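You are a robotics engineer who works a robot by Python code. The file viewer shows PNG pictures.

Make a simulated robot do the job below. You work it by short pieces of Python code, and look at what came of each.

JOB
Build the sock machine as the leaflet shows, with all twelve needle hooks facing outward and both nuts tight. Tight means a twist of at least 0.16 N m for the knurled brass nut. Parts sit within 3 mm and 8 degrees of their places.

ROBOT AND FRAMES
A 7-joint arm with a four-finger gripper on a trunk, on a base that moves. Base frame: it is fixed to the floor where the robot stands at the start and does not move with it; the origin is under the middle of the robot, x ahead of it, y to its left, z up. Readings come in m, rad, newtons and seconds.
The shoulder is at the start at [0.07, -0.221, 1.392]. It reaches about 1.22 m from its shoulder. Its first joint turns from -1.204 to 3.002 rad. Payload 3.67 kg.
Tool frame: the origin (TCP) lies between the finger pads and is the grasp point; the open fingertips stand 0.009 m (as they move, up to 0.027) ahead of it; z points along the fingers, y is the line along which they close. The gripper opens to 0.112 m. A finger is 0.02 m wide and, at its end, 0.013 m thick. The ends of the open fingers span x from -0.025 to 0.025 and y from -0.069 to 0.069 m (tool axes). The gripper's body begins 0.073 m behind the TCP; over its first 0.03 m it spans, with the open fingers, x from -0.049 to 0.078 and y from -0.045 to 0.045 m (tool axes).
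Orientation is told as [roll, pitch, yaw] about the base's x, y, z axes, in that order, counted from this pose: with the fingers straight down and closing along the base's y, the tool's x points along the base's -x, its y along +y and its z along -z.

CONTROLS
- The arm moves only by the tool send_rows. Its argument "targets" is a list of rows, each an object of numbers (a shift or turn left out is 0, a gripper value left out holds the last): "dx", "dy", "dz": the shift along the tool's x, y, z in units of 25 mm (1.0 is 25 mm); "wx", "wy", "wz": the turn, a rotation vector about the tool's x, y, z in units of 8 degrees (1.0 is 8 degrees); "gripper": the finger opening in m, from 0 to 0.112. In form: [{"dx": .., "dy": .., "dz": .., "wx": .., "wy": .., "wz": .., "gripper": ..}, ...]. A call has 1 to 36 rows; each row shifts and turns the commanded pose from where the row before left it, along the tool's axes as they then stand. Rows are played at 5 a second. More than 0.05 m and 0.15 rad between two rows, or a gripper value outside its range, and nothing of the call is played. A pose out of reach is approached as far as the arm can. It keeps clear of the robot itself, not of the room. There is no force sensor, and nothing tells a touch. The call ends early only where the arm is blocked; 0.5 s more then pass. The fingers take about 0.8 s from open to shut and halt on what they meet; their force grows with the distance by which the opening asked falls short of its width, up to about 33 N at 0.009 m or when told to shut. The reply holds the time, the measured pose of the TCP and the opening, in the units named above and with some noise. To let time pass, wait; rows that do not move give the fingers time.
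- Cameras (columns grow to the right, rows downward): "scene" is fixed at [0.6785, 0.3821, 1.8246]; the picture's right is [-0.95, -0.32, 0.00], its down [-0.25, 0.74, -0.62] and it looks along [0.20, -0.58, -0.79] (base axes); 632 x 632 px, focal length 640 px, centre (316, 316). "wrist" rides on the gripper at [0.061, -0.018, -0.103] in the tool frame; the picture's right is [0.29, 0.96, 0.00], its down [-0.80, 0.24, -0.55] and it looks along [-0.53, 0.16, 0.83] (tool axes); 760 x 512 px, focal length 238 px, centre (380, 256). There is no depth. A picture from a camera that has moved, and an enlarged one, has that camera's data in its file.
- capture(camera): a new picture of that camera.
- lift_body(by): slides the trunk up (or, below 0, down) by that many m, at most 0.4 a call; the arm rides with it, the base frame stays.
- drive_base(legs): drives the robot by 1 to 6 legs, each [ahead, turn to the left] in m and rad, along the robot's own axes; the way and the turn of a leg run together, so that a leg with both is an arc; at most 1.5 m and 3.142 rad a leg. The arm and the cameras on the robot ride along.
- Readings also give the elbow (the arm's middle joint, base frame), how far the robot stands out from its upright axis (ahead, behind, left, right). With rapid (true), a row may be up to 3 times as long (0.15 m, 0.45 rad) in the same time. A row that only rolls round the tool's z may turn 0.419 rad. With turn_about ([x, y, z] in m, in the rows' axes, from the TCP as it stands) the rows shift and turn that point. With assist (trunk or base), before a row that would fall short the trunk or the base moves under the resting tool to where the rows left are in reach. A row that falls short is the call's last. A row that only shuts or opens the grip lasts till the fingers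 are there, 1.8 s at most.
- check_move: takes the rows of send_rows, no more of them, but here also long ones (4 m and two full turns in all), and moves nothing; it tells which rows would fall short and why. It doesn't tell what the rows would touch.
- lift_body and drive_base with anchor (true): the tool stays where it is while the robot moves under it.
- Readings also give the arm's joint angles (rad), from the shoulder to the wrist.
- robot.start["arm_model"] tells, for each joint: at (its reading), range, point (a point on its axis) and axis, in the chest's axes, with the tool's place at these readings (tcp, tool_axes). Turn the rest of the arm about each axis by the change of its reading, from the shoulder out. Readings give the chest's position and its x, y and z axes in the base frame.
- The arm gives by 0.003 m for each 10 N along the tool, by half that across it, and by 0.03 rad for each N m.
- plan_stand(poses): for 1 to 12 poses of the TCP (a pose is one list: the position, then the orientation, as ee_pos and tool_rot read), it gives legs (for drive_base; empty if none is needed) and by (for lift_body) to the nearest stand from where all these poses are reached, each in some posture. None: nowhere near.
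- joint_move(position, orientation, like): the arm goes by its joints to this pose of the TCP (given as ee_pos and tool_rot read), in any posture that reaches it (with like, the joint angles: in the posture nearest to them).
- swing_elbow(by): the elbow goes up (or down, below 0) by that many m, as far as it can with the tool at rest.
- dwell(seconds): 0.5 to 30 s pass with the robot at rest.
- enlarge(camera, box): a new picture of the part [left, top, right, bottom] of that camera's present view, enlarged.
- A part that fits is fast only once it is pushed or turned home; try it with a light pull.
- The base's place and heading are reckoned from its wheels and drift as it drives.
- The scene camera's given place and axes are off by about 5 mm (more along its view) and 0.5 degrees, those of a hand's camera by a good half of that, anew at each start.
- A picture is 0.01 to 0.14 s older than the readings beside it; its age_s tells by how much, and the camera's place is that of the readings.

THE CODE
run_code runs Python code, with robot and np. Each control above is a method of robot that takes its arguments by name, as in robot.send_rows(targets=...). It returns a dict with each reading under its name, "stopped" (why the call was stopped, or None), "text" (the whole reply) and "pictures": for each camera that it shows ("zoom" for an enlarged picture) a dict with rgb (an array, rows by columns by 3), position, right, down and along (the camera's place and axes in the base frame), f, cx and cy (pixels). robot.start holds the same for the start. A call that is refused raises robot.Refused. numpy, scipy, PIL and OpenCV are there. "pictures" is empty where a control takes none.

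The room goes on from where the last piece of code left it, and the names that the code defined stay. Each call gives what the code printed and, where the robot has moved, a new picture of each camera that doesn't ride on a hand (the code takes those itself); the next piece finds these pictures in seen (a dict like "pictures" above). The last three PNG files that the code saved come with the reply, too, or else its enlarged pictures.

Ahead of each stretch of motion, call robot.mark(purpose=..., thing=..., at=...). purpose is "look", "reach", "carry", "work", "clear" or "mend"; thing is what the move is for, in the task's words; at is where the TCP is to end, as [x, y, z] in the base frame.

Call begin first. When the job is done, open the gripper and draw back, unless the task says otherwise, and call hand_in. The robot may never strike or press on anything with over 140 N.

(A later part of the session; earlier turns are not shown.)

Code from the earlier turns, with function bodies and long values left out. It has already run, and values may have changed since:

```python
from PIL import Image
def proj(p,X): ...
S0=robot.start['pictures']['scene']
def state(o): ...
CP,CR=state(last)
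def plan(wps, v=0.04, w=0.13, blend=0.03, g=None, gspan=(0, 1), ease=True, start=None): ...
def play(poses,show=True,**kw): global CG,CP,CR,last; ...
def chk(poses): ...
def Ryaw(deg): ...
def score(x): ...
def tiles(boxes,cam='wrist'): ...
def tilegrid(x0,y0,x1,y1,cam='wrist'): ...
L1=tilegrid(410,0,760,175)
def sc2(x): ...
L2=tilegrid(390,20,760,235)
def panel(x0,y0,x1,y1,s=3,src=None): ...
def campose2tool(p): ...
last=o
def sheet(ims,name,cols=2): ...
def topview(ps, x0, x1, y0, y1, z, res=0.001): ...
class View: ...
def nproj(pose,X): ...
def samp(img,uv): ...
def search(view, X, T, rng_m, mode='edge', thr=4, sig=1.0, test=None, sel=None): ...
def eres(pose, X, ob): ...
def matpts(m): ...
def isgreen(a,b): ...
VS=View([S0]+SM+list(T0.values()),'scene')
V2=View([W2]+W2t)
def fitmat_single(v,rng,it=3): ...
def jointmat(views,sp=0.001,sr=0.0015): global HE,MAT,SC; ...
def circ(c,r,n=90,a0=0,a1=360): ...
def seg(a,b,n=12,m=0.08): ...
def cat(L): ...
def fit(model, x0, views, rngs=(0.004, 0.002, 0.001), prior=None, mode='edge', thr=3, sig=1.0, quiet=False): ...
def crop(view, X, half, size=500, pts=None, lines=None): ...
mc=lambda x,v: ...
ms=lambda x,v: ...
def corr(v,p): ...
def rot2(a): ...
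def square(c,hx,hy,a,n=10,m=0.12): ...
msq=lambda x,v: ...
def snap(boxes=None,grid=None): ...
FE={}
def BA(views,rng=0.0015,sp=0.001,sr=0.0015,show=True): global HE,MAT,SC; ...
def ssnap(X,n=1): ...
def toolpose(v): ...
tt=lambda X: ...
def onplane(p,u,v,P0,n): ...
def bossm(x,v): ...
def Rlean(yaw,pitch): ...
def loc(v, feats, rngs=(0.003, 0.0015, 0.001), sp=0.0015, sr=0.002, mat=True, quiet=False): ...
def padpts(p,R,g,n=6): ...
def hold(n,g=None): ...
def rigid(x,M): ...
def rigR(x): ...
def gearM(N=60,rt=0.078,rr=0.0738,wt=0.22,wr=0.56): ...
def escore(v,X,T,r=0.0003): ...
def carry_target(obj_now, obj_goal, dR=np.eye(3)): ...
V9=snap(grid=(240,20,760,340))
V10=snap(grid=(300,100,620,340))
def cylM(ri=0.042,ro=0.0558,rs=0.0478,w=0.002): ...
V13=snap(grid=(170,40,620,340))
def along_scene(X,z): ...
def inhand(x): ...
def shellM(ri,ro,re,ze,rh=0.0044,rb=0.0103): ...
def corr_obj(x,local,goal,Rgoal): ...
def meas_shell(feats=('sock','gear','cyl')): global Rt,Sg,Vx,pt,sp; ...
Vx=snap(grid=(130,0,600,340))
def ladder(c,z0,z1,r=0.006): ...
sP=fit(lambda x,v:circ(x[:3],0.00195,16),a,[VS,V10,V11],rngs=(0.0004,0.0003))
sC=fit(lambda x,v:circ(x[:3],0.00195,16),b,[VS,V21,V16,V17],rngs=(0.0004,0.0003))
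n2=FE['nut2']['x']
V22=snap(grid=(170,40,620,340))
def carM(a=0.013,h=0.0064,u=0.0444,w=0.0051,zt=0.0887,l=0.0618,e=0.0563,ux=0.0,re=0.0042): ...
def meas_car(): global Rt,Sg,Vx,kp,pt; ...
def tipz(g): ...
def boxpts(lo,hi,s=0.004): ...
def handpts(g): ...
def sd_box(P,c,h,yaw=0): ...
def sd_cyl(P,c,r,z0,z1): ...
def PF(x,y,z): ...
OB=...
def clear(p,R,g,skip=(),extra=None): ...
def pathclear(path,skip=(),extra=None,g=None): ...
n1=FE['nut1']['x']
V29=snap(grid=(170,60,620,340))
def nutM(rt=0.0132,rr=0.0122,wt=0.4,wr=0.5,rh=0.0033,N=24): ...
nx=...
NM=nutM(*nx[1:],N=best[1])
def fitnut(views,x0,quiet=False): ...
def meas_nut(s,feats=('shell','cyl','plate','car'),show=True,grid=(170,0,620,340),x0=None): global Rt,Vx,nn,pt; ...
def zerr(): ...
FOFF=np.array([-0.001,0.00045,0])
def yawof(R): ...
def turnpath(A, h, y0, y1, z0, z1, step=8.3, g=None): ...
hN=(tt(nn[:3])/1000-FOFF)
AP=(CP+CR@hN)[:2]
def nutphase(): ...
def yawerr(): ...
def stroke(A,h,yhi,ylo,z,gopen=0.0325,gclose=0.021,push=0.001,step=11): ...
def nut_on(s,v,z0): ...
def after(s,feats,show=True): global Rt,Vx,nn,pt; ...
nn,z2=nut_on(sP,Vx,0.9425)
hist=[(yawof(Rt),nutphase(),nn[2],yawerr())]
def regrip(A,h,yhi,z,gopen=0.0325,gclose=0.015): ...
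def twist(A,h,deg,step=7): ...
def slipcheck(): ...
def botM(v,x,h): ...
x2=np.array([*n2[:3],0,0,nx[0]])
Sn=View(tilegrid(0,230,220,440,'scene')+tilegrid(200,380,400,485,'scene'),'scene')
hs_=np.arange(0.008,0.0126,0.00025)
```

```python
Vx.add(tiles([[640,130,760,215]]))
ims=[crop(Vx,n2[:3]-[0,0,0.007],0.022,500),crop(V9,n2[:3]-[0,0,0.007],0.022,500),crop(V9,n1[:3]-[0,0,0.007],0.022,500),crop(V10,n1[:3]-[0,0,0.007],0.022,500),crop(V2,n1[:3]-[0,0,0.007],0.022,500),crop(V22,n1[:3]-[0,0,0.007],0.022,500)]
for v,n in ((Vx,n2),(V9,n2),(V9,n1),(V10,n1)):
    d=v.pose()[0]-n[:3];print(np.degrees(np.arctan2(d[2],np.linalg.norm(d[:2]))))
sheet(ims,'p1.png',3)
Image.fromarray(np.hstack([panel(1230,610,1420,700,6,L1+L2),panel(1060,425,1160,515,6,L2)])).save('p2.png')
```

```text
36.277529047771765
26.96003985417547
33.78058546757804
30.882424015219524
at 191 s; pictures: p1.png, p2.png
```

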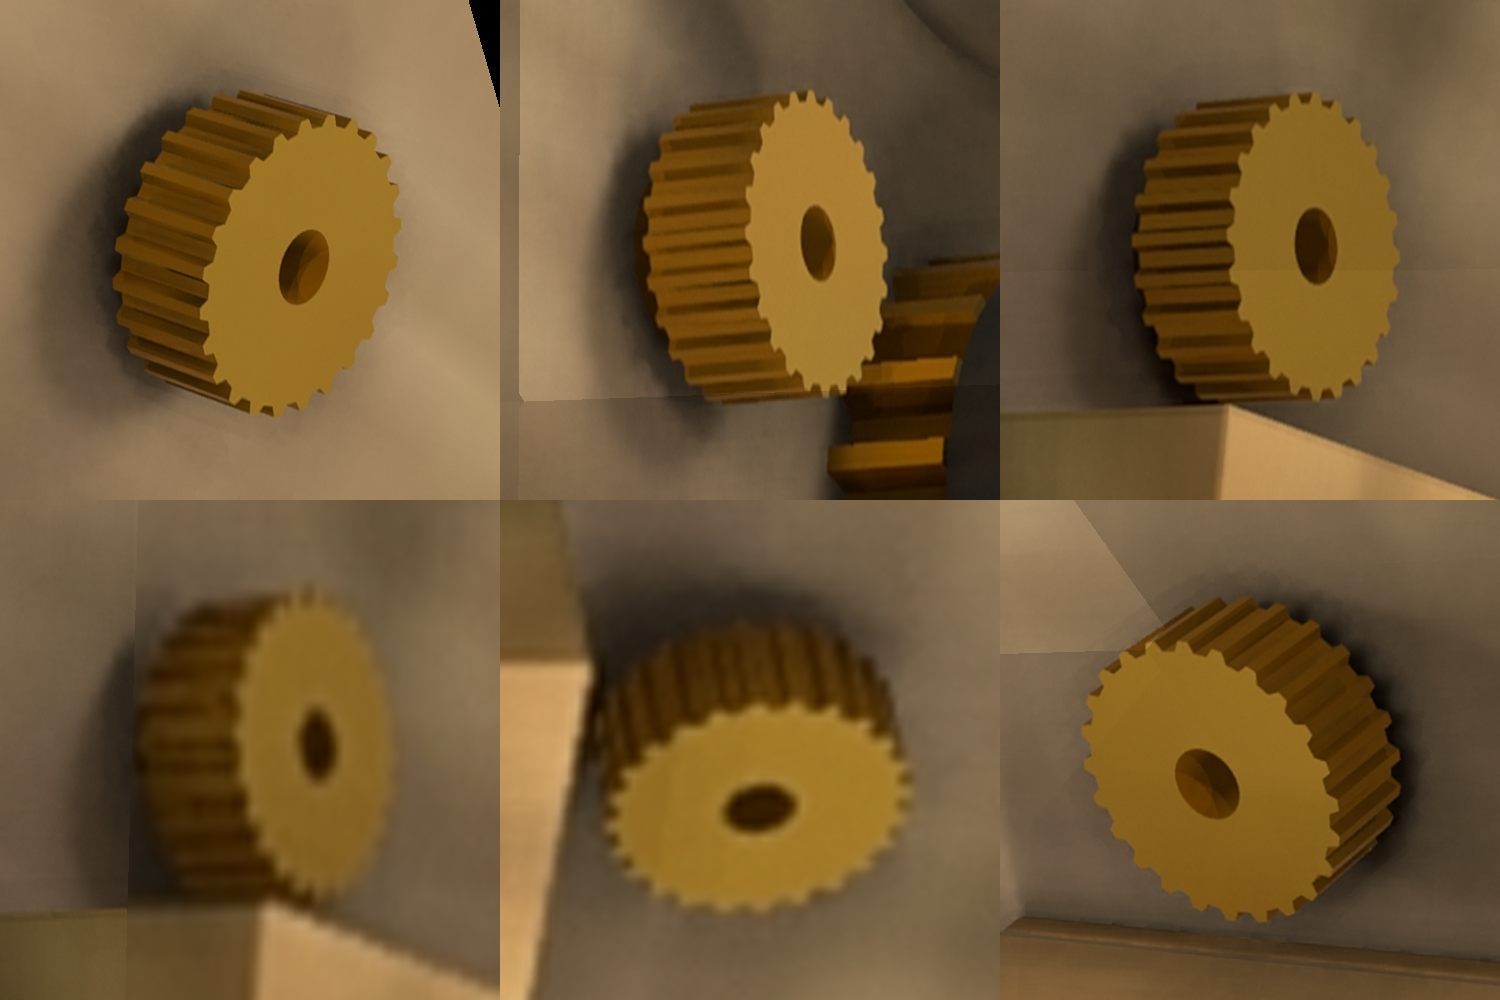

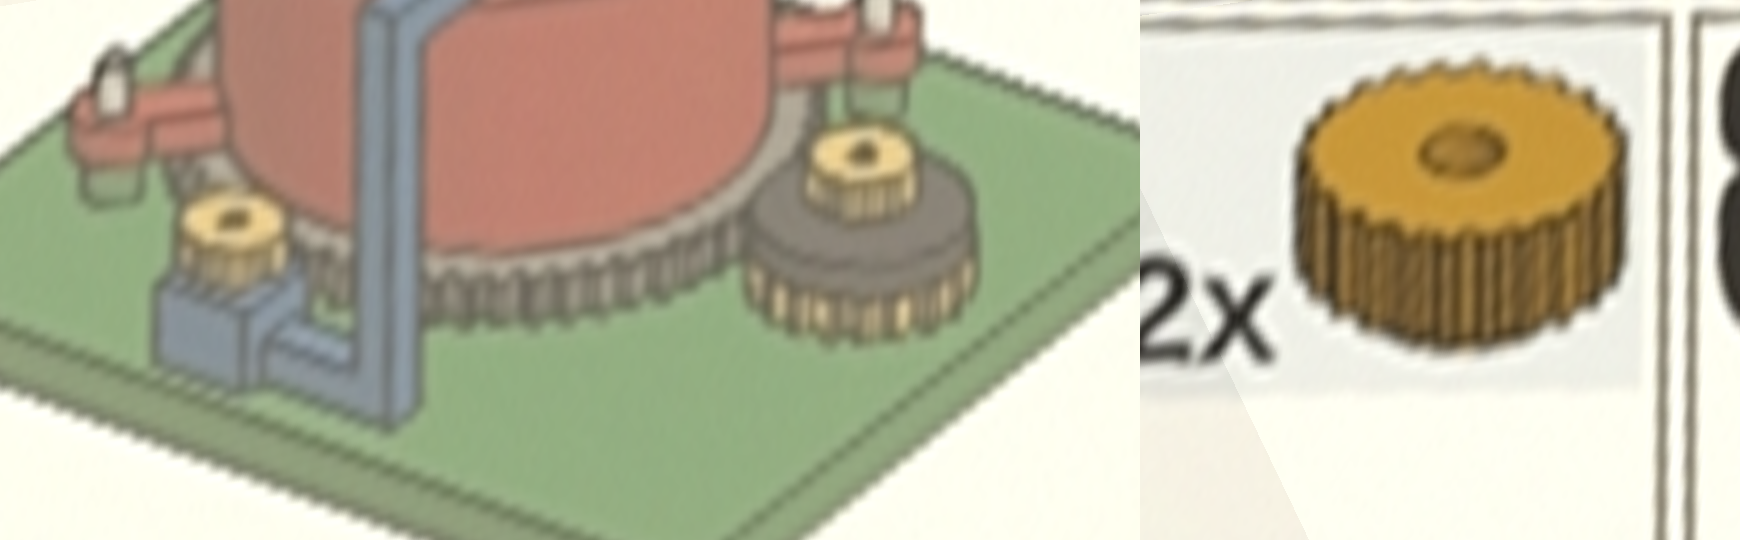

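```python
done=False
for k in range(3):
    regrip(AP,hN,160,0.9558,gclose=0.017);after(sP,('shell','cyl','plate'),show=False)
    for i in range(2):
        twist(AP,hN,82,step=8.3);after(sP,('shell','cyl','plate'))
        if abs(slipcheck())>1.3 or yawerr()>0.9: done=True;break
    if done: break
```

```text
t 194.8 p [ 0.936  -0.195   0.9555] err mm [ 1.0115  1.7924 -0.3   ] rot err deg [-0.3039  0.1706  0.3138] gap 0.0252 q [1.953, 0.628, 0.574, 2.105, -1.681, -0.771, -1.435] trunk [-0.84, 0.0]
HIST [160.2945   1.7762   0.9395   0.3138] z by stud 0.93964 dphase 1.66 in tool [14.2031  0.7683 14.8114]
t 197.3 p [ 0.9531 -0.1849  0.9556] err mm [-0.1873  2.1164 -0.2   ] rot err deg [0.1473 0.1448 0.3808] gap 0.0252 q [1.901, 0.654, 0.663, 2.065, -1.662, -0.836, -0.045] trunk [-0.84, 0.0]
HIST [78.6761  8.0682  0.9393  0.3808] z by stud 0.93955 dphase 6.29 in tool [16.7721  0.7447 14.8521]
slip mod 15 -2.09
at 197 s; pictures: scene, p1.png
```

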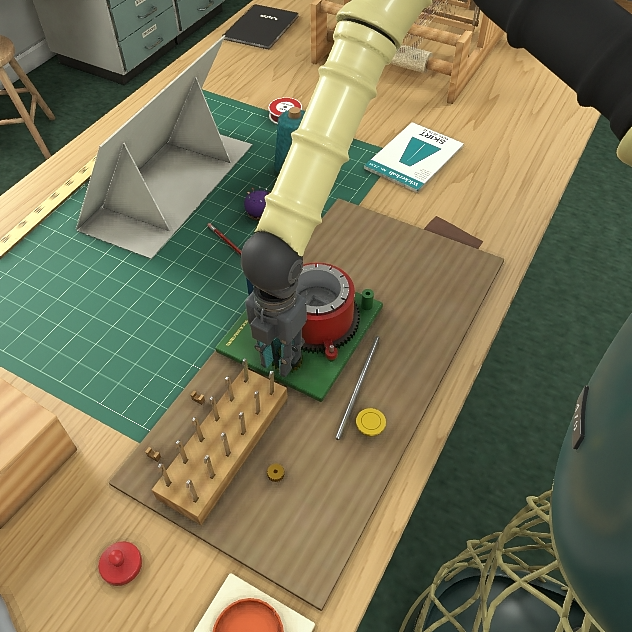

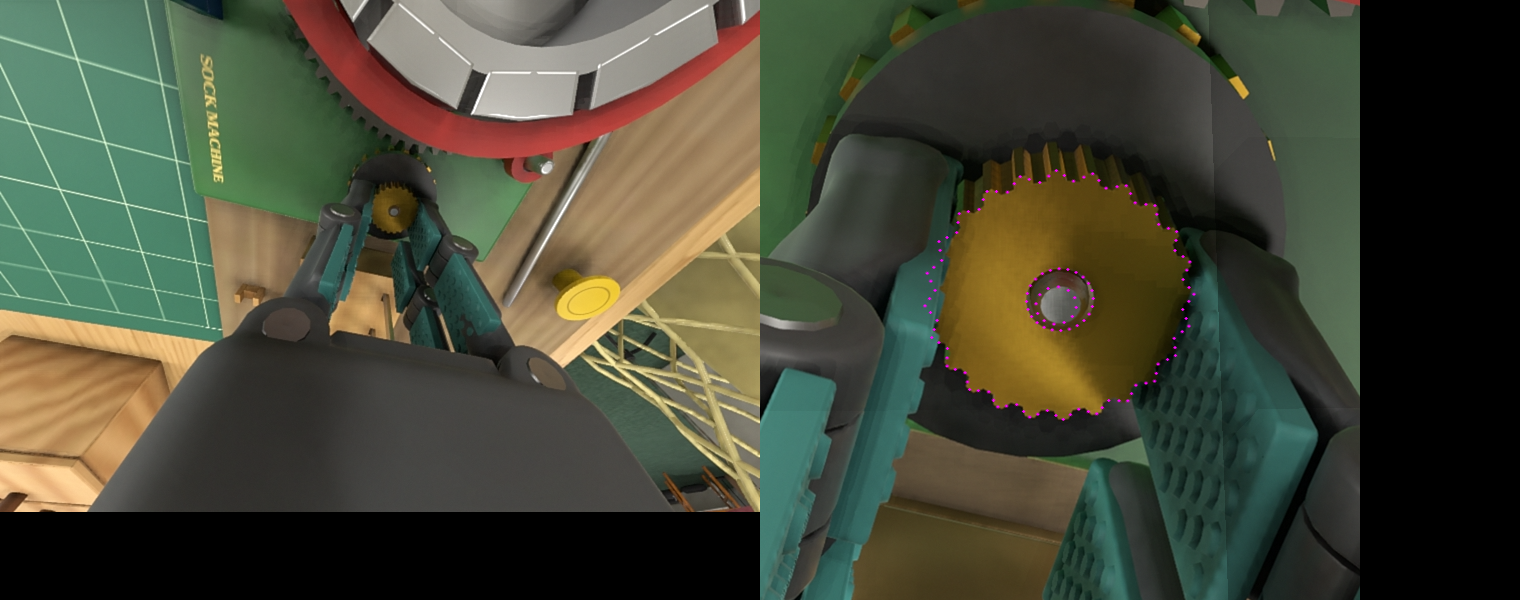

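```python
play(hold(1,0.005),show=False)
after(sP,('shell','cyl','plate'),show=False)
for i in range(3):
    twist(AP,hN,7,step=4);after(sP,('shell','cyl','plate'));slipcheck()
```

```text
HIST [78.3257  8.0679  0.9393  0.0941] z by stud 0.93954 dphase -0.0 in tool [16.7111  0.747  14.8207]
t 199.0 p [ 0.9544 -0.1853  0.9547] err mm [-0.7394  2.261  -1.1   ] rot err deg [-0.0544  0.1993  1.1352] gap 0.0252 q [1.892, 0.66, 0.674, 2.061, -1.667, -0.843, 0.058] trunk [-0.84, 0.0]
HIST [72.4767  7.9941  0.9393  1.1352] z by stud 0.93954 dphase -0.07 in tool [16.0858  0.754  14.8706]
slip mod 15 5.78
t 199.9 p [ 0.9573 -0.1847  0.9553] err mm [ 0.3887  3.6273 -0.5   ] rot err deg [-0.1281 -0.0024  1.0308] gap 0.0263 q [1.892, 0.66, 0.674, 2.056, -1.663, -0.843, 0.18] trunk [-0.84, 0.0]
HIST [65.3114  7.9594  0.9394  1.0308] z by stud 0.93955 dphase -0.03 in tool [16.6035  0.7237 14.7892]
slip mod 15 7.13
t 200.7 p [ 0.9597 -0.187   0.9556] err mm [ 1.1233  2.3038 -0.2   ] rot err deg [-0.0307 -0.0483  1.0979] gap 0.027 q [1.888, 0.665, 0.681, 2.054, -1.662, -0.852, 0.295] trunk [-0.84, 0.0]
HIST [58.4326  8.013   0.9392  1.0979] z by stud 0.93954 dphase 0.05 in tool [16.4545  0.7265 14.8925]
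slip mod 15 6.93
at 201 s; pictures: scene, p1.png
```

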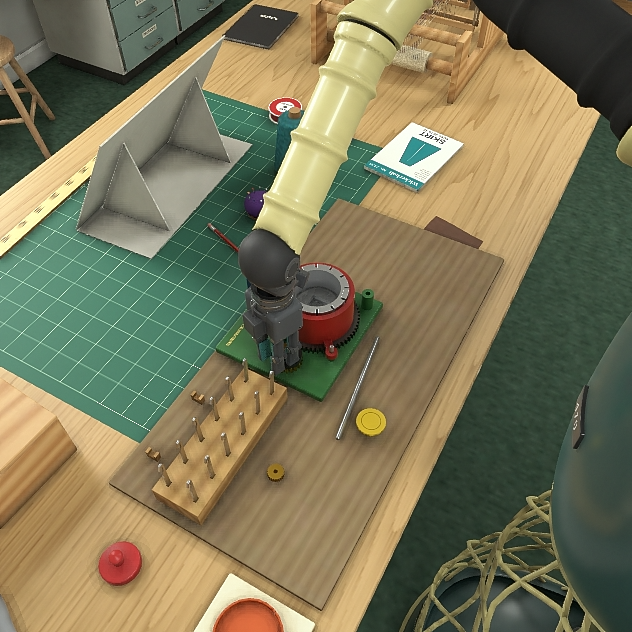

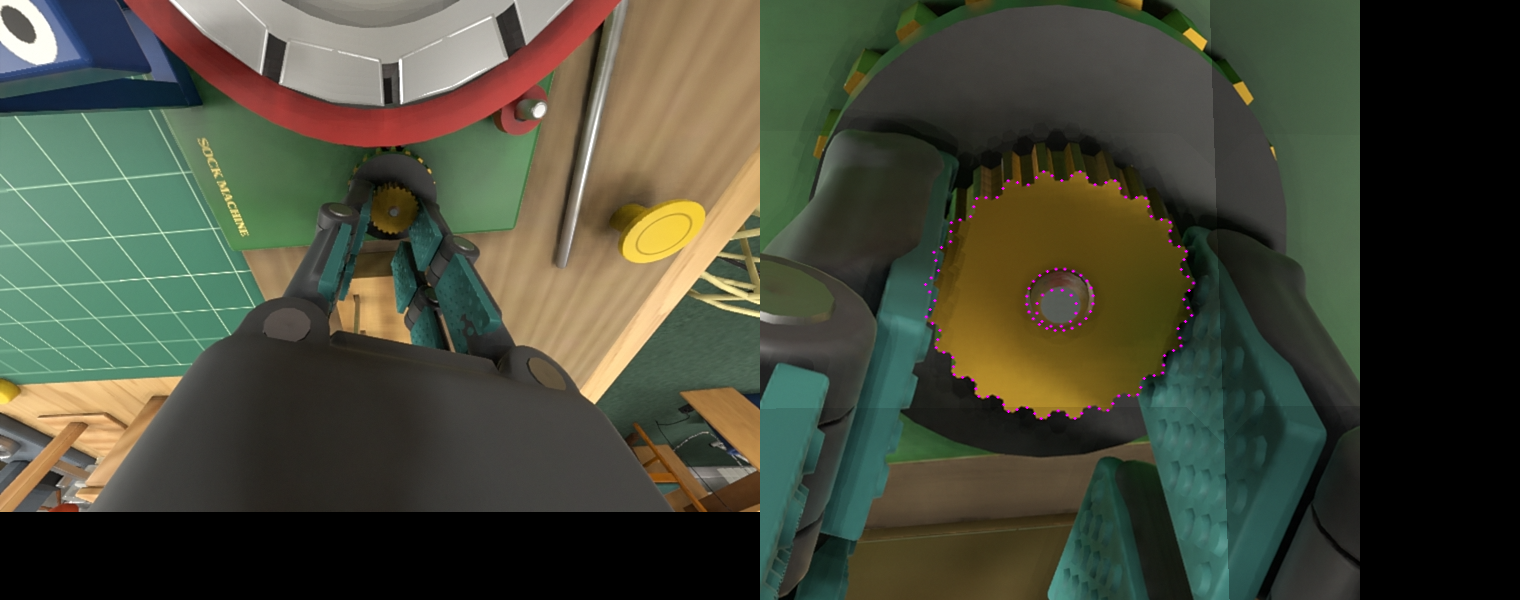

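```python
FE['nutP']=dict(x=nn.copy(),m=lambda x:rigid(x,NM),views=[Vx])
OB['nutP']=lambda P:sd_cyl(P,sP,0.0136,0.92,0.941)
k=FE['car']['x'];kR=rigR(k)
OB['carrier']=lambda P:np.min([sd_box(P,k[:3]+kR@[0,0,-0.0116],[0.013,0.013,0.0116],k[5]),sd_box(P,k[:3]+kR@[0.0005,0.0449,0.033],[0.005,0.005,0.056],k[5]),sd_box(P,k[:3]+kR@[-0.028,0.0449,0.084],[0.034,0.005,0.005],k[5])],0)
OBs=dict(OB);OB2=lambda P:np.min([sd_box(P,k[:3]+kR@[0.0005,0.0449,0.033],[0.005,0.005,0.056],k[5]),sd_box(P,k[:3]+kR@[-0.028,0.0449,0.084],[0.034,0.005,0.005],k[5])],0)
OB['post']=OB2
yws=list(range(-130,21,5));print(yws)
for xo in (0.012,0.0148,0.017):
    for g in (0.026,0.0315):
        print(xo,g,[int(round(clear(np.array([sC[0],sC[1],0.9595])-Ryaw(yw)@np.array([xo,0.00045,0]),Ryaw(yw),g,skip=('carrier',))[0]*1000)) for yw in yws])
```

```text
[-130, -125, -120, -115, -110, -105, -100, -95, -90, -85, -80, -75, -70, -65, -60, -55, -50, -45, -40, -35, -30, -25, -20, -15, -10, -5, 0, 5, 10, 15, 20]
0.012 0.026 [-5, -2, 1, 4, 6, 7, 7, 7, 6, 5, 5, 5, 6, 7, 8, 10, 9, 6, 4, 4, 3, 4, 4, 5, 6, 5, 5, 3, 2, 0, -1]
0.012 0.0315 [-7, -5, -2, 1, 3, 4, 5, 4, 3, 3, 3, 3, 4, 5, 7, 9, 9, 6, 3, 2, 2, 2, 2, 3, 4, 3, 3, 2, 0, -1, -2]
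0.0148 0.026 [-5, -2, 1, 4, 6, 7, 7, 7, 6, 6, 6, 7, 8, 9, 11, 13, 12, 9, 6, 5, 4, 4, 4, 5, 6, 5, 4, 4, 1, 0, -2]
0.0148 0.0315 [-7, -5, -2, 1, 3, 4, 5, 4, 4, 3, 4, 4, 6, 7, 9, 11, 12, 8, 6, 3, 2, 2, 2, 3, 4, 3, 2, 2, 1, -2, -3]
0.017 0.026 [-5, -2, 1, 4, 6, 7, 7, 7, 7, 7, 7, 8, 9, 11, 12, 14, 14, 11, 8, 6, 5, 5, 5, 5, 6, 5, 4, 3, 3, 0, -1]
0.017 0.0315 [-8, -5, -2, 1, 3, 4, 5, 4, 4, 4, 5, 6, 7, 9, 11, 13, 14, 11, 8, 5, 3, 3, 3, 3, 4, 3, 2, 1, 1, -1, -3]
at 201 s; pictures: none, as the robot has not moved
```

```python
del OB['post']
NG=np.array([0.0145,0.0005,0.0165]);RN=Ryaw(3);Pn2=n2[:3]-RN@NG
print(clear(Pn2,RN,0.035,skip=('board',)))
robot.mark(purpose='clear',thing='knurled brass nut',at=list(CP+[0,0,0.09]))
play(hold(1,0.033),show=False)
path=plan([(CP+[0,0,0.10],CR),(Pn2+[0,-0.01,0.135],RN),(Pn2+[0,0,0.08],RN)],v=0.038,w=0.14,blend=0.03,g=0.035,gspan=(0.5,1))
path=path[:-1]+plan([(path[-1][0],RN),(Pn2+[0,0,0.025],RN)],v=0.025,start=path[-2][:2],blend=0.01);chk(path);pathclear(path[1:])
robot.mark(purpose='reach',thing='second knurled brass nut',at=list(Pn2))
play(path)
FE['nut2f']=dict(x=x2.copy(),m=lambda x:rigid(x,NM),views=[])
V31=snap(grid=(0,60,620,340));pt,Rt=loc(V31,['nut2','plate','shell','pinion'],mat=False,sp=0.003);pt,Rt=loc(V31,['nut2f','plate','shell','pinion'],mat=False,sp=0.003,rngs=(0.0006,0.0004));print(tt(n2[:3]))
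sheet([V31.raw[0],crop(V31,n2[:3],0.04,600,pts=rigid(x2,NM)[0])],'p1.png')
```

```text
(np.float64(0.0015713410574082528), 'needles')
15 every row is in reach
min clearance mm 6.9 rack row 13 of 14
t 204.6 p [0.9111 0.0015 0.9395] err mm [ 0.9352  4.6865 -2.9   ] rot err deg [0.102  0.2351 0.2083] gap 0.0345 q [1.817, 0.311, 0.778, 2.044, -1.681, -0.829, 1.621] trunk [-0.84, 0.0]
loc d [-0.5495 -1.2028 -0.7955 -0.6418  1.1779  0.8454] [('nut2', 24, 24), ('plate', 14, 19), ('shell', 0, 0), ('pinion', 2, 8)] mat 0 
tool [ 0.9108 -0.0001  0.9389] minus cmd mm [ 0.6607  3.0765 -3.549 ] rot deg [0.092  0.369  0.3456]
loc d [-0.8156 -1.6    -0.5799  1.7772 -0.1478  1.2431] [('nut2f', 90, 97), ('plate', 14, 18), ('shell', 0, 0), ('pinion', 2, 3)] mat 0 
tool [ 0.9107 -0.0002  0.9392] minus cmd mm [ 0.5253  2.9601 -3.1924] rot deg [0.2303 0.2927 0.3688]
[15.0078 -2.4956 38.3708]
at 205 s; pictures: scene, p1.png
```

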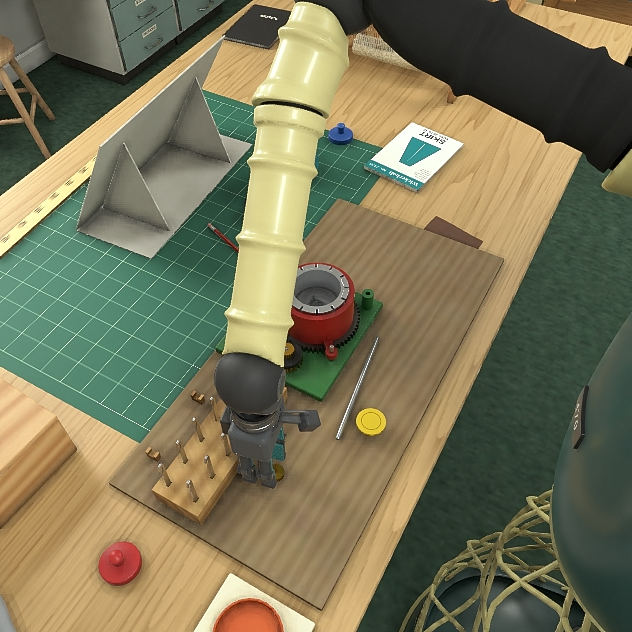

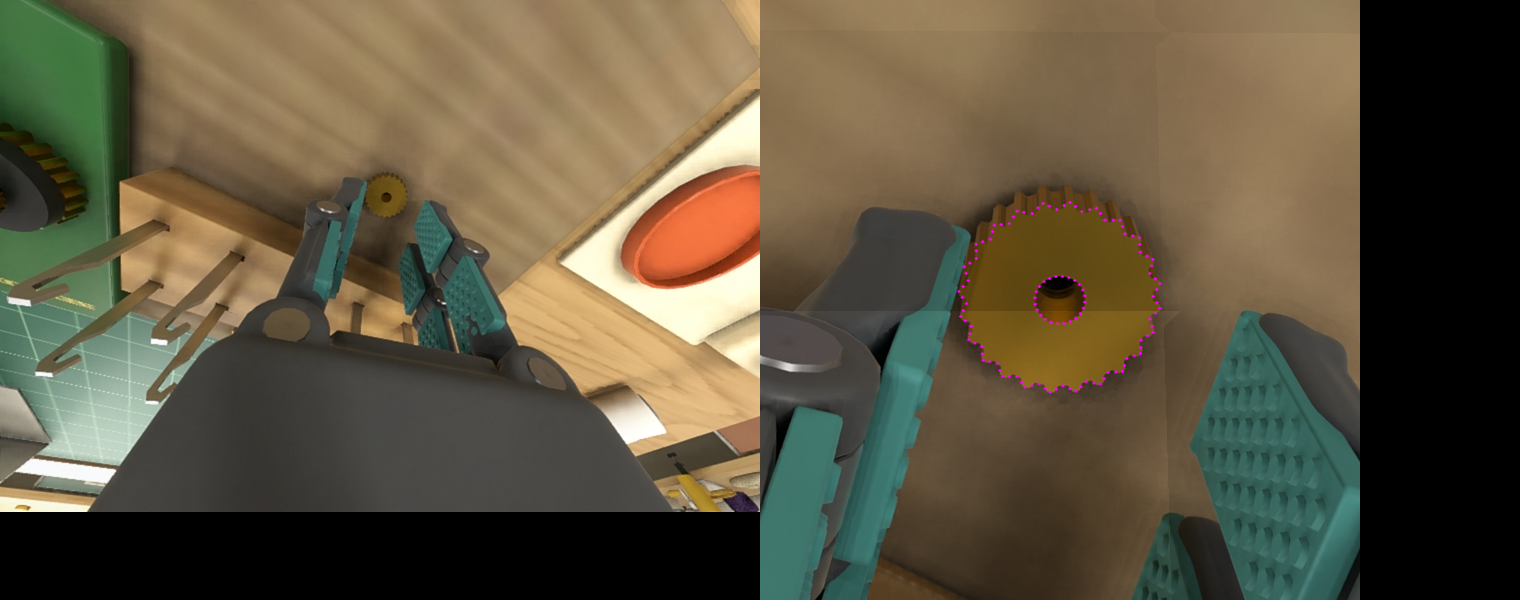

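```python
def resync(rot=False):
    global CP,CR
    p,R=state(last);CP=p.copy()
    if rot: CR=R.copy()
resync()
d=tt(n2[:3])/1000-NG
play(plan([(CP+Rt@(d*[1,1,0.3]),CR),(CP+Rt@d,CR)],v=0.010,blend=0.004),show=False)
play(hold(1,0.027)+hold(1,0.012)+hold(1))
RNC=Ryaw(3)
Pn=np.array([sC[0],sC[1],sC[2]+0.003+0.014])-RNC@(NG-FOFF)-[0.0008,0,0]
robot.mark(purpose='carry',thing='second knurled brass nut',at=list(Pn-[0,0,0.014]))
path=plan([(CP+[-0.003,-0.003,0.155],CR),([Pn[0],Pn[1]+0.005,1.075],RNC),(Pn+[0,0,0.07],RNC)],v=0.035,blend=0.03)
path=path[:-1]+plan([(path[-1][0],RNC),(Pn,RNC)],v=0.014,start=path[-2][:2],blend=0.01)
nutpts=circ(NG+[0,0,0.014],0.0135,16)[0]
pathclear(path[1:],extra=nutpts,g=0.026);chk(path)
k_=int(np.argmin([abs(a[0][2]-1.05)+abs(a[0][1]-Pn[1]) for a in path[5:]]))+6
play(path[:k_]);print(state(last)[0][:2]-Pn[:2])
```

```text
t 206.9 p [ 0.9102 -0.0027  0.9198] err mm [-0.4571 -1.2673  2.1808] rot err deg [0.1592 0.2382 0.2082] gap 0.0266 q [1.784, 0.305, 0.763, 2.026, -1.716, -0.815, 1.632] trunk [-0.84, 0.0]
min clearance mm 3.9 carrier row 22 of 23
24 every row is in reach
t 210.7 p [ 1.0529 -0.3247  1.0559] err mm [ 0.5744 -1.3167  1.2036] rot err deg [0.1592 0.2382 0.2082] gap 0.0266 q [2.046, 0.864, 0.684, 1.873, -1.393, -1.007, 0.763] trunk [-0.84, 0.0]
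[0.0006 0.0001]
at 211 s; pictures: scene
```

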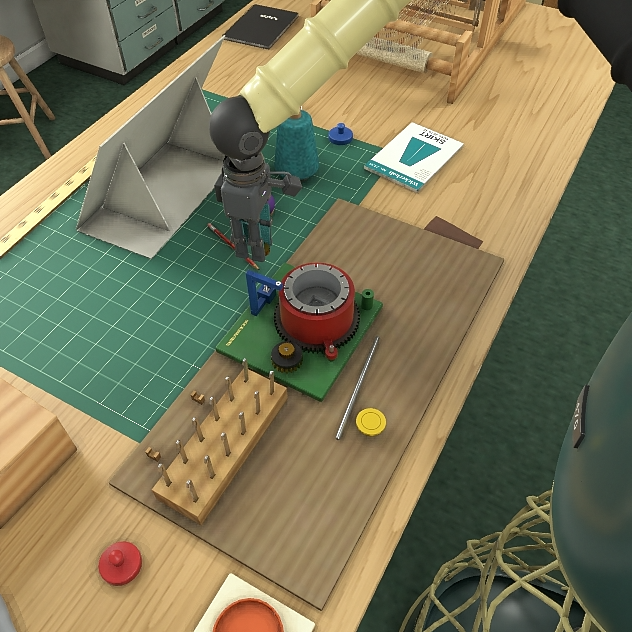

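```python
NH=NG+[0,0,0.002]
def meas_nut(s,feats=('shell','cyl','plate','car'),show=True,grid=(170,0,620,340),x0=None):
    global pt,Rt,nn,Vx
    Vx=snap(grid=grid);pt,Rt=loc(Vx,list(feats),quiet=True)
    nn=fitnut([Vx],[*(pt+Rt@NH),0,0,0] if x0 is None else x0);bot=nn[:3]+rigR(nn)@[0,0,-0.014]
    print('hand-cmd',(pt-CP)*1000,'nut rot',np.degrees(nn[3:]),'in tool',tt(nn[:3]),'off',(bot[:2]-s[:2])*1000,'bottom',round(bot[2],4))
    if show: sheet([Vx.raw[0],crop(Vx,nn[:3],0.03,600,pts=np.concatenate([rigid(nn,NM)[0],circ(s,0.002,12)[0]]))],'p1.png')
    return bot
bot=meas_nut(sC);NH=tt(nn[:3])/1000
Pn=CP+np.array([sC[0],sC[1],sC[2]+0.0025])-bot
path=plan([(Pn+[0,0,0.06],CR),(Pn,CR)],v=0.016,blend=0.005);pathclear(path,g=0.0266)
if np.linalg.norm(NH-NG)<0.005:
    play(path);bot=meas_nut(sC)
```

```text
[ 1.0377 -0.3254  1.0371  0.0022  0.0006 -0.0059] | inl/n/med [(107, 111, 0.14)]
hand-cmd [-0.6907 -2.0772 -0.5834] nut rot [ 0.1264  0.0336 -0.337 ] in tool [13.8535  0.7411 17.1061] off [0.0284 0.1821] bottom 1.0231
min clearance mm 2.5 carrier row 5 of 6
t 212.5 p [ 1.0512 -0.326   0.9777] err mm [-1.0972 -2.4346  0.5097] rot err deg [0.1592 0.2382 0.2082] gap 0.0266 q [1.922, 0.831, 0.672, 1.826, -1.464, -0.908, 0.791] trunk [-0.84, 0.0]
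[ 1.0374 -0.3266  0.9595  0.0041 -0.0012  0.2558] | inl/n/med [(107, 112, 0.13)]
hand-cmd [-0.9256 -3.0793 -0.6725] nut rot [ 0.2338 -0.0696 14.6582] in tool [13.8579  0.739  17.0912] off [-0.1892 -0.9658] bottom 0.9455
at 212 s; pictures: scene, p1.png
```

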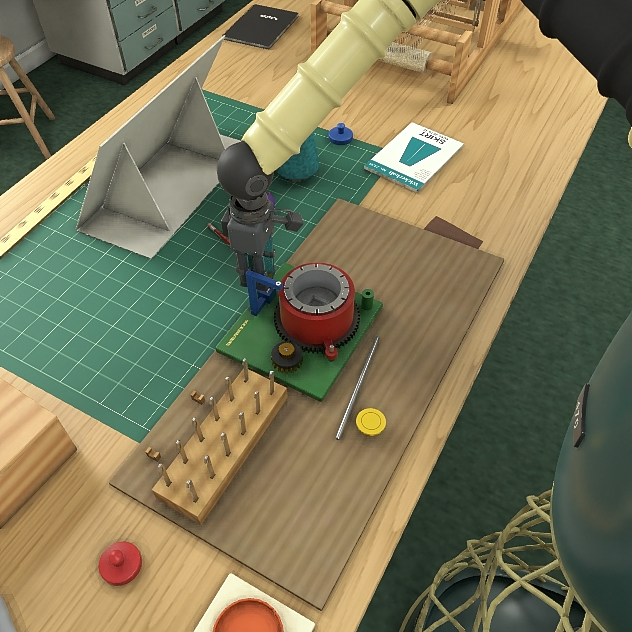

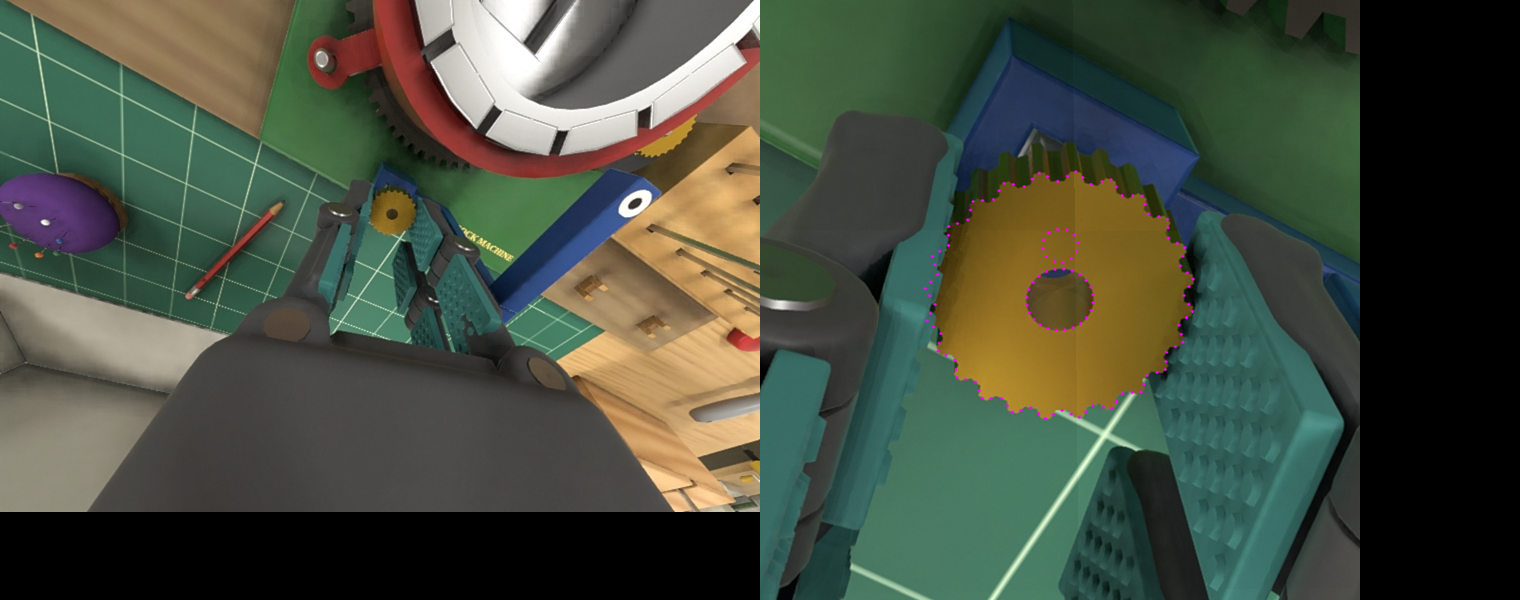

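```python
c=np.array([*(sC[:2]-bot[:2]),0])*0.9;Pa=CP+c;top0=nn[2]
play(plan([(Pa+[0,0,-0.001],CR),(Pa+[0,0,0.9425-top0],CR)],v=0.0035,blend=0.0005)+[(Pa+[0,0,0.9425-top0],CR,None)])
bot=meas_nut(sC)
hC=(tt(nn[:3])/1000-FOFF);AC=(CP+CR@hC)[:2];print(hC,AC-sC[:2])
if nn[2]<0.948:
    robot.mark(purpose='work',thing='second knurled brass nut',at=[sC[0]-0.005,sC[1]-0.014,0.962])
    path=turnpath(AC,hC,3,-110,CP[2],CP[2]);chk(path)
    hist=[(yawof(Rt),nutphase(),nn[2],yawerr())]
```

```text
t 213.9 p [ 1.0525 -0.3251  0.9634] err mm [ 0.0325 -2.4038  3.1811] rot err deg [0.1592 0.2382 0.2082] gap 0.0266 q [1.901, 0.817, 0.665, 1.812, -1.47, -0.885, 0.796] trunk [-0.84, 0.0]
[ 1.0376 -0.3252  0.9453  0.0011 -0.0008  0.2482] | inl/n/med [(104, 109, 0.1)]
hand-cmd [-1.047  -2.5942  2.2365] nut rot [ 0.0644 -0.0432 14.2226] in tool [13.7056  0.747  17.2083] off [-0.0071  0.3444] bottom 0.9313
[0.0147 0.0003 0.0172] [0.0001 0.0024]
15 every row is in reach
at 214 s; pictures: scene, p1.png
```

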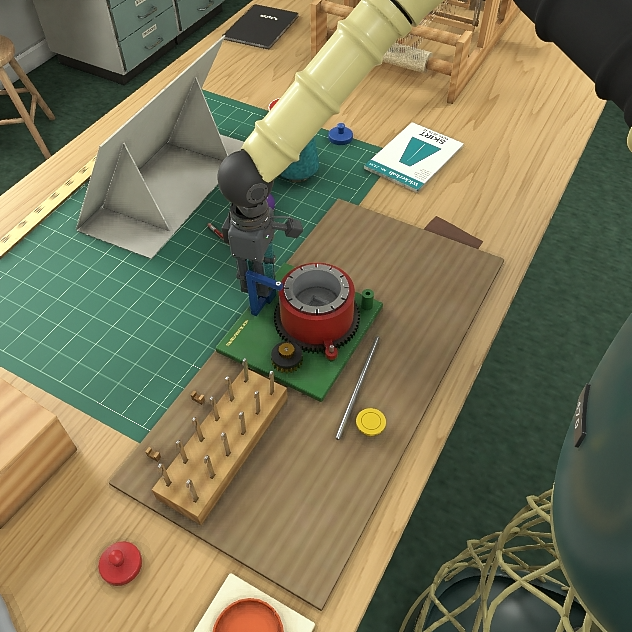

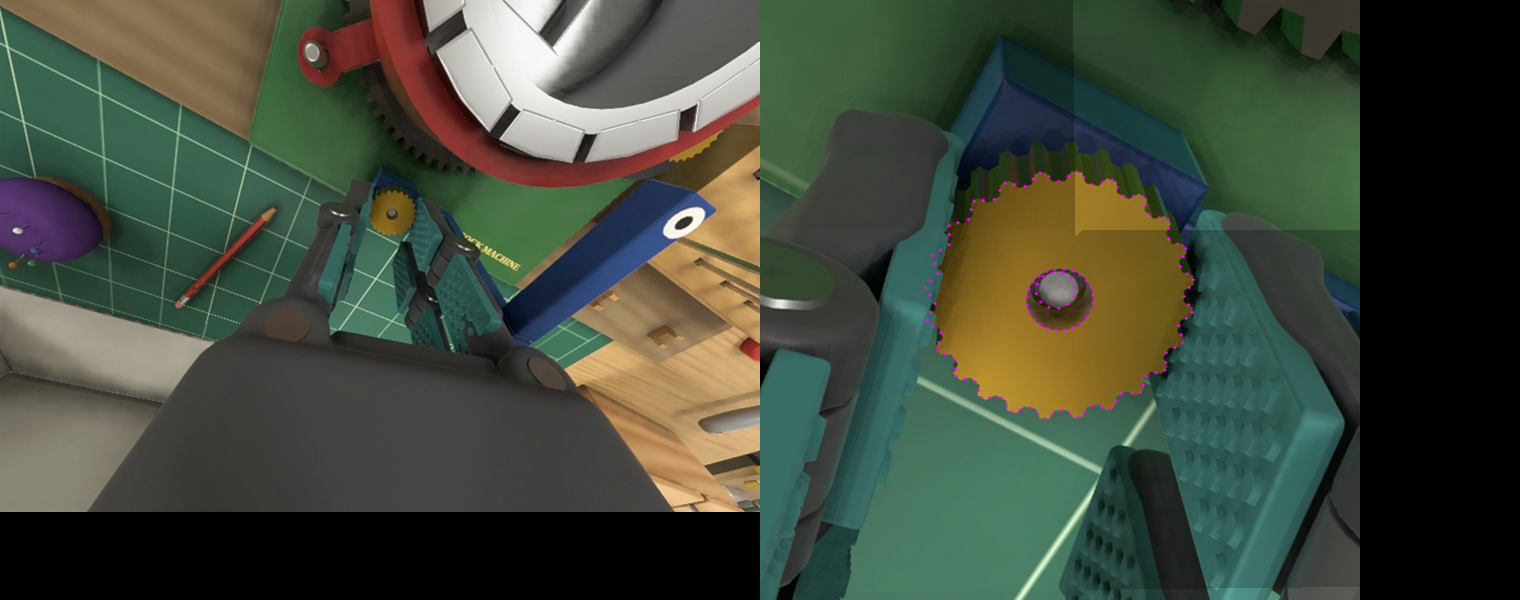

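```python
FC=('shell','cyl','plate','car')
play(path);after(sC,FC,show=False);slipcheck()
ZC=CP[2]+0.002
if hist[-1][2]<hist[0][2]+0.0002:
    stroke(AC,hC,2,-110,ZC,gopen=0.032,gclose=0.021,push=0.0006);after(sC,FC)
```

```text
t 217.3 p [ 1.032  -0.3406  0.963 ] err mm [-0.4577 -3.7136  2.7811] rot err deg [0.1273 0.0148 0.164 ] gap 0.0266 q [1.967, 0.82, 0.569, 1.861, -1.468, -0.831, 2.775] trunk [-0.84, 0.0]
HIST [-109.4208    6.2859    0.9455    0.164 ] z by stud 0.94543 dphase 7.06 in tool [13.7061  0.7315 17.1093]
slip mod 15 -0.18
at 217 s; pictures: scene, 1425_zoom.png, 1426_zoom.png, 1427_zoom.png
```

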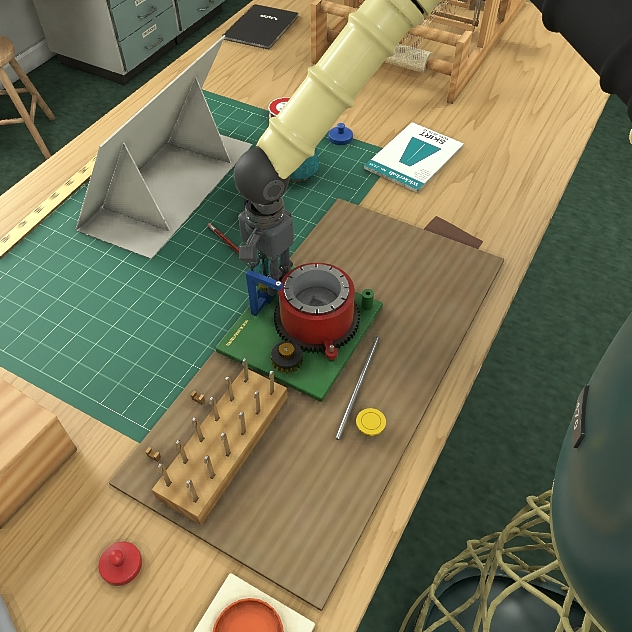

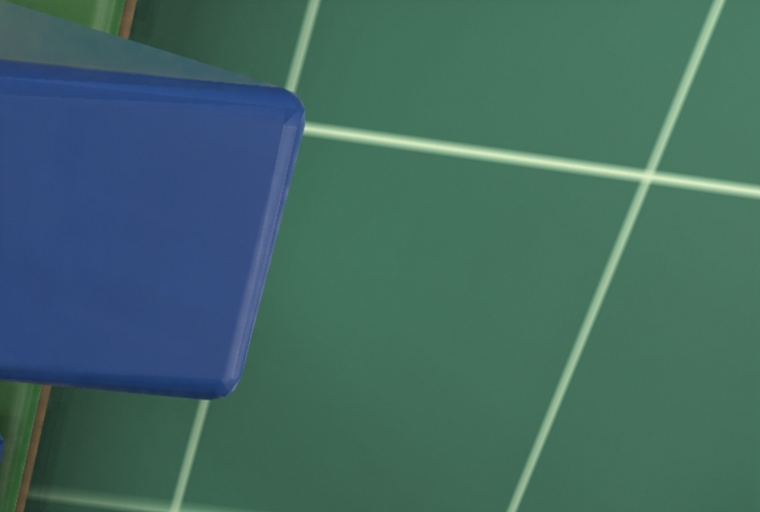

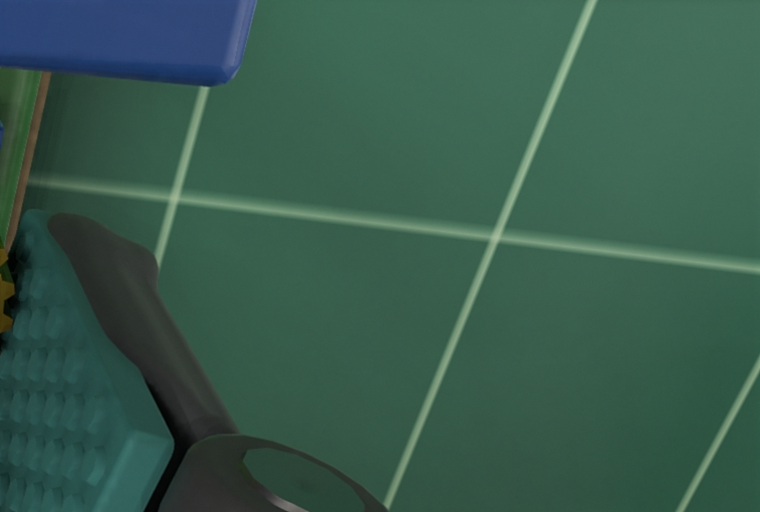

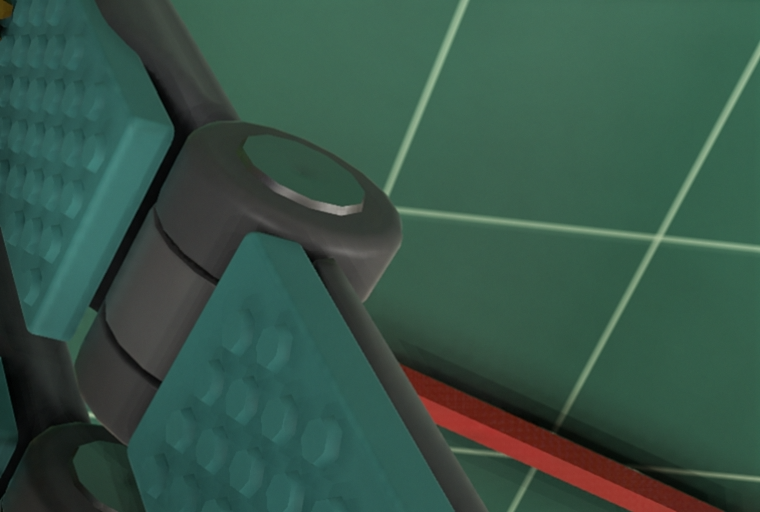

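```python
for i in range(2):
    stroke(AC,hC,2,-110,ZC,gopen=0.032,gclose=0.021,push=0.0015);after(sC,FC);print('hand-cmd',(pt-CP)*1000)
```

```text
t 222.9 p [ 1.0322 -0.3385  0.9607] err mm [-0.2577 -1.6136 -0.0189] rot err deg [ 0.0147 -0.1273  0.0493] gap 0.0254 q [1.96, 0.82, 0.572, 1.859, -1.475, -0.829, 2.78] trunk [-0.84, 0.0]
HIST [-109.7324    2.1626    0.9451    0.0493] z by stud 0.94513 dphase -4.12 in tool [13.2264  0.7276 16.2155]
hand-cmd [ 0.1931 -0.5996  0.5893]
t 228.4 p [ 1.0321 -0.3384  0.9606] err mm [-0.3577 -1.5136 -0.1189] rot err deg [ 0.0342 -0.0735 -0.0652] gap 0.0268 q [1.97, 0.817, 0.565, 1.862, -1.47, -0.827, 2.786] trunk [-0.84, 0.0]
HIST [-109.8055   10.0688    0.9449   -0.0652] z by stud 0.94477 dphase -7.09 in tool [13.2491  0.7352 16.4253]
hand-cmd [ 0.2111 -0.4339  0.5903]
at 228 s; pictures: scene, p1.png
```

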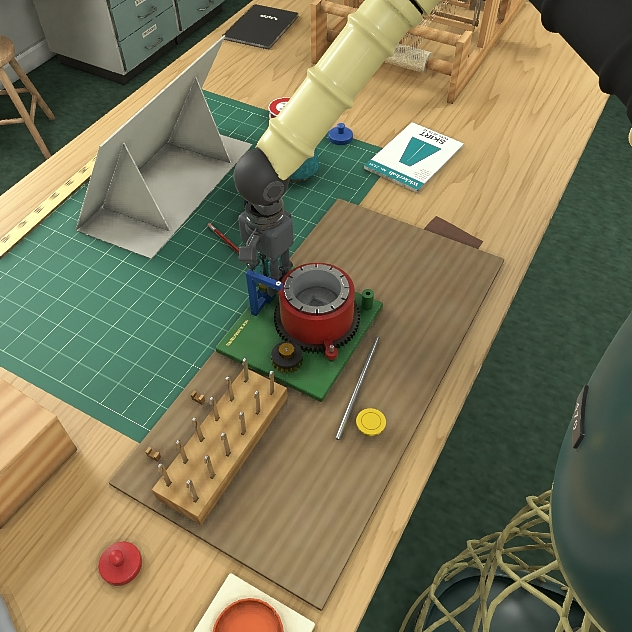

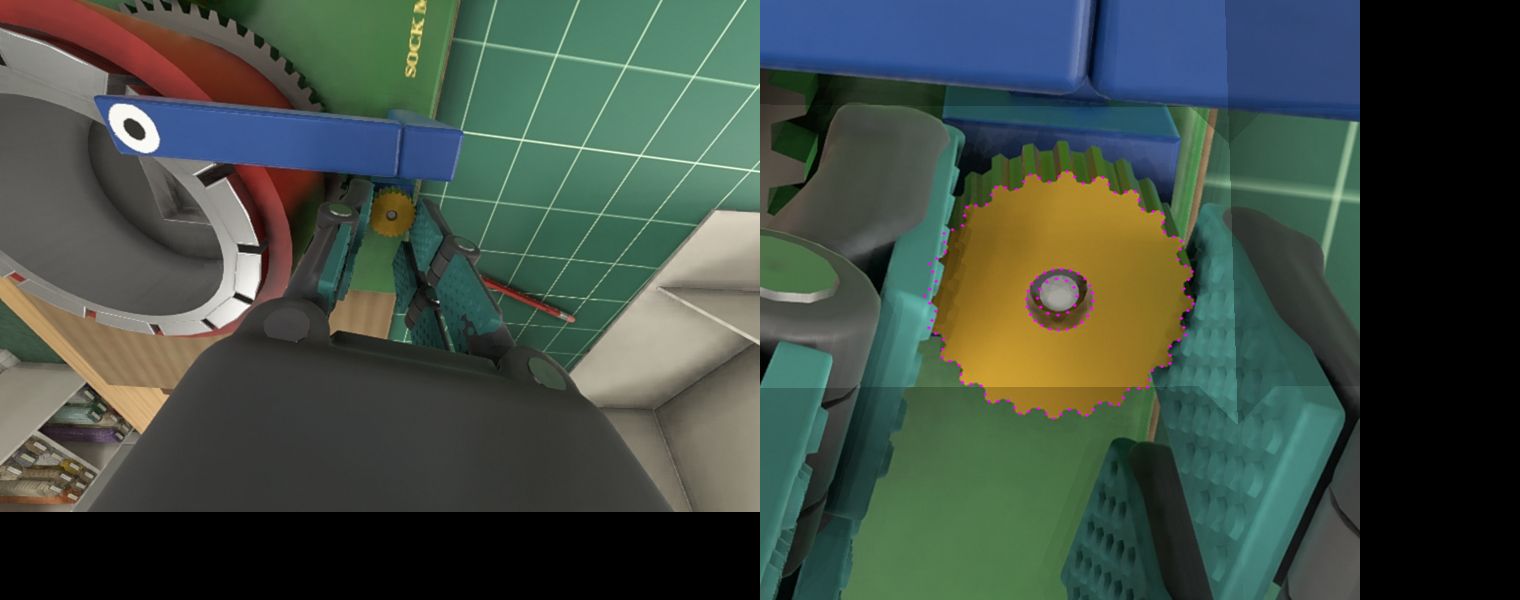

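```python
zs=[0.94477]
def after2(s,feats):
    global z2
    after(s,feats,show=False);z2=nut_on(s,Vx,nn[2])[1];return z2
for i in range(7):
    stroke(AC,hC,2,-110,ZC,gopen=0.032,gclose=0.021,push=0.0006);zs.append(after2(sC,FC))
    it=tt(nn[:3]);print('hand-cmd',(pt-CP)*1000)
    if abs(it[0]-13.7)>2.2 or zs[-2]-zs[-1]<0.00015 or yawerr()>0.7 or abs(pt[2]-0.9618)>0.0022: break
```

```text
t 233.9 p [ 1.0322 -0.3384  0.9611] err mm [-0.2577 -1.5136 -0.5189] rot err deg [-0.1273 -0.0148  0.1068] gap 0.0254 q [1.958, 0.82, 0.576, 1.859, -1.48, -0.834, 2.786] trunk [-0.84, 0.0]
HIST [-109.6961    3.0251    0.9445    0.1068] z by stud 0.94448 dphase -7.04 in tool [13.2629  0.7447 17.2902]
hand-cmd [ 0.2059 -0.5097  0.1601]
t 239.6 p [ 1.0319 -0.338   0.9628] err mm [-0.5577 -1.1136  1.1811] rot err deg [-0.0931 -0.088  -0.0651] gap 0.0273 q [1.962, 0.82, 0.571, 1.861, -1.48, -0.829, 2.791] trunk [-0.84, 0.0]
HIST [-109.8788   10.8872    0.9443   -0.0651] z by stud 0.94417 dphase -7.14 in tool [13.3796  0.7596 17.904 ]
hand-cmd [ 0.0968 -0.3971  0.5783]
t 245.3 p [ 1.0316 -0.339   0.9631] err mm [-0.8577 -2.1136  1.4811] rot err deg [-0.1077  0.0391  0.0494] gap 0.025 q [1.969, 0.817, 0.564, 1.862, -1.475, -0.827, 2.789] trunk [-0.84, 0.0]
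HIST [-109.8244    3.1777    0.944     0.0494] z by stud 0.94384 dphase 7.29 in tool [13.7054  0.7628 17.4832]
hand-cmd [ 0.0322 -0.7299 -0.1383]
t 250.9 p [ 1.0318 -0.3387  0.9626] err mm [-0.6577 -1.8136  0.9811] rot err deg [-0.0053 -0.1811 -0.2372] gap 0.027 q [1.967, 0.815, 0.565, 1.861, -1.475, -0.826, 2.791] trunk [-0.84, 0.0]
HIST [-109.8853   11.0278    0.9438   -0.2372] z by stud 0.94355 dphase -7.15 in tool [13.4017  0.7536 17.3322]
hand-cmd [ 0.2105 -0.3499 -0.5468]
t 256.8 p [ 1.032  -0.3374  0.9596] err mm [-0.4577 -0.5136 -2.0189] rot err deg [-0.0734 -0.0342 -0.0079] gap 0.0251 q [1.967, 0.819, 0.569, 1.862, -1.477, -0.831, 2.789] trunk [-0.84, 0.0]
HIST [-109.8897    3.3352    0.9433   -0.0079] z by stud 0.94324 dphase 7.31 in tool [12.9203  0.7663 16.9227]
hand-cmd [ 0.2354 -0.1626 -1.459 ]
t 262.7 p [ 1.0328 -0.338   0.9604] err mm [ 0.3423 -1.1136 -1.2189] rot err deg [-0.2939 -0.1367 -0.122 ] gap 0.0267 q [1.962, 0.813, 0.567, 1.861, -1.478, -0.827, 2.798] trunk [-0.84, 0.0]
HIST [-110.0424   11.533     0.943    -0.122 ] z by stud 0.94294 dphase -6.8 in tool [12.8608  0.7656 16.0692]
hand-cmd [ 0.2937  0.0557 -2.5297]
at 263 s; pictures: scene, 1539_zoom.png, 1540_zoom.png, 1541_zoom.png
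```

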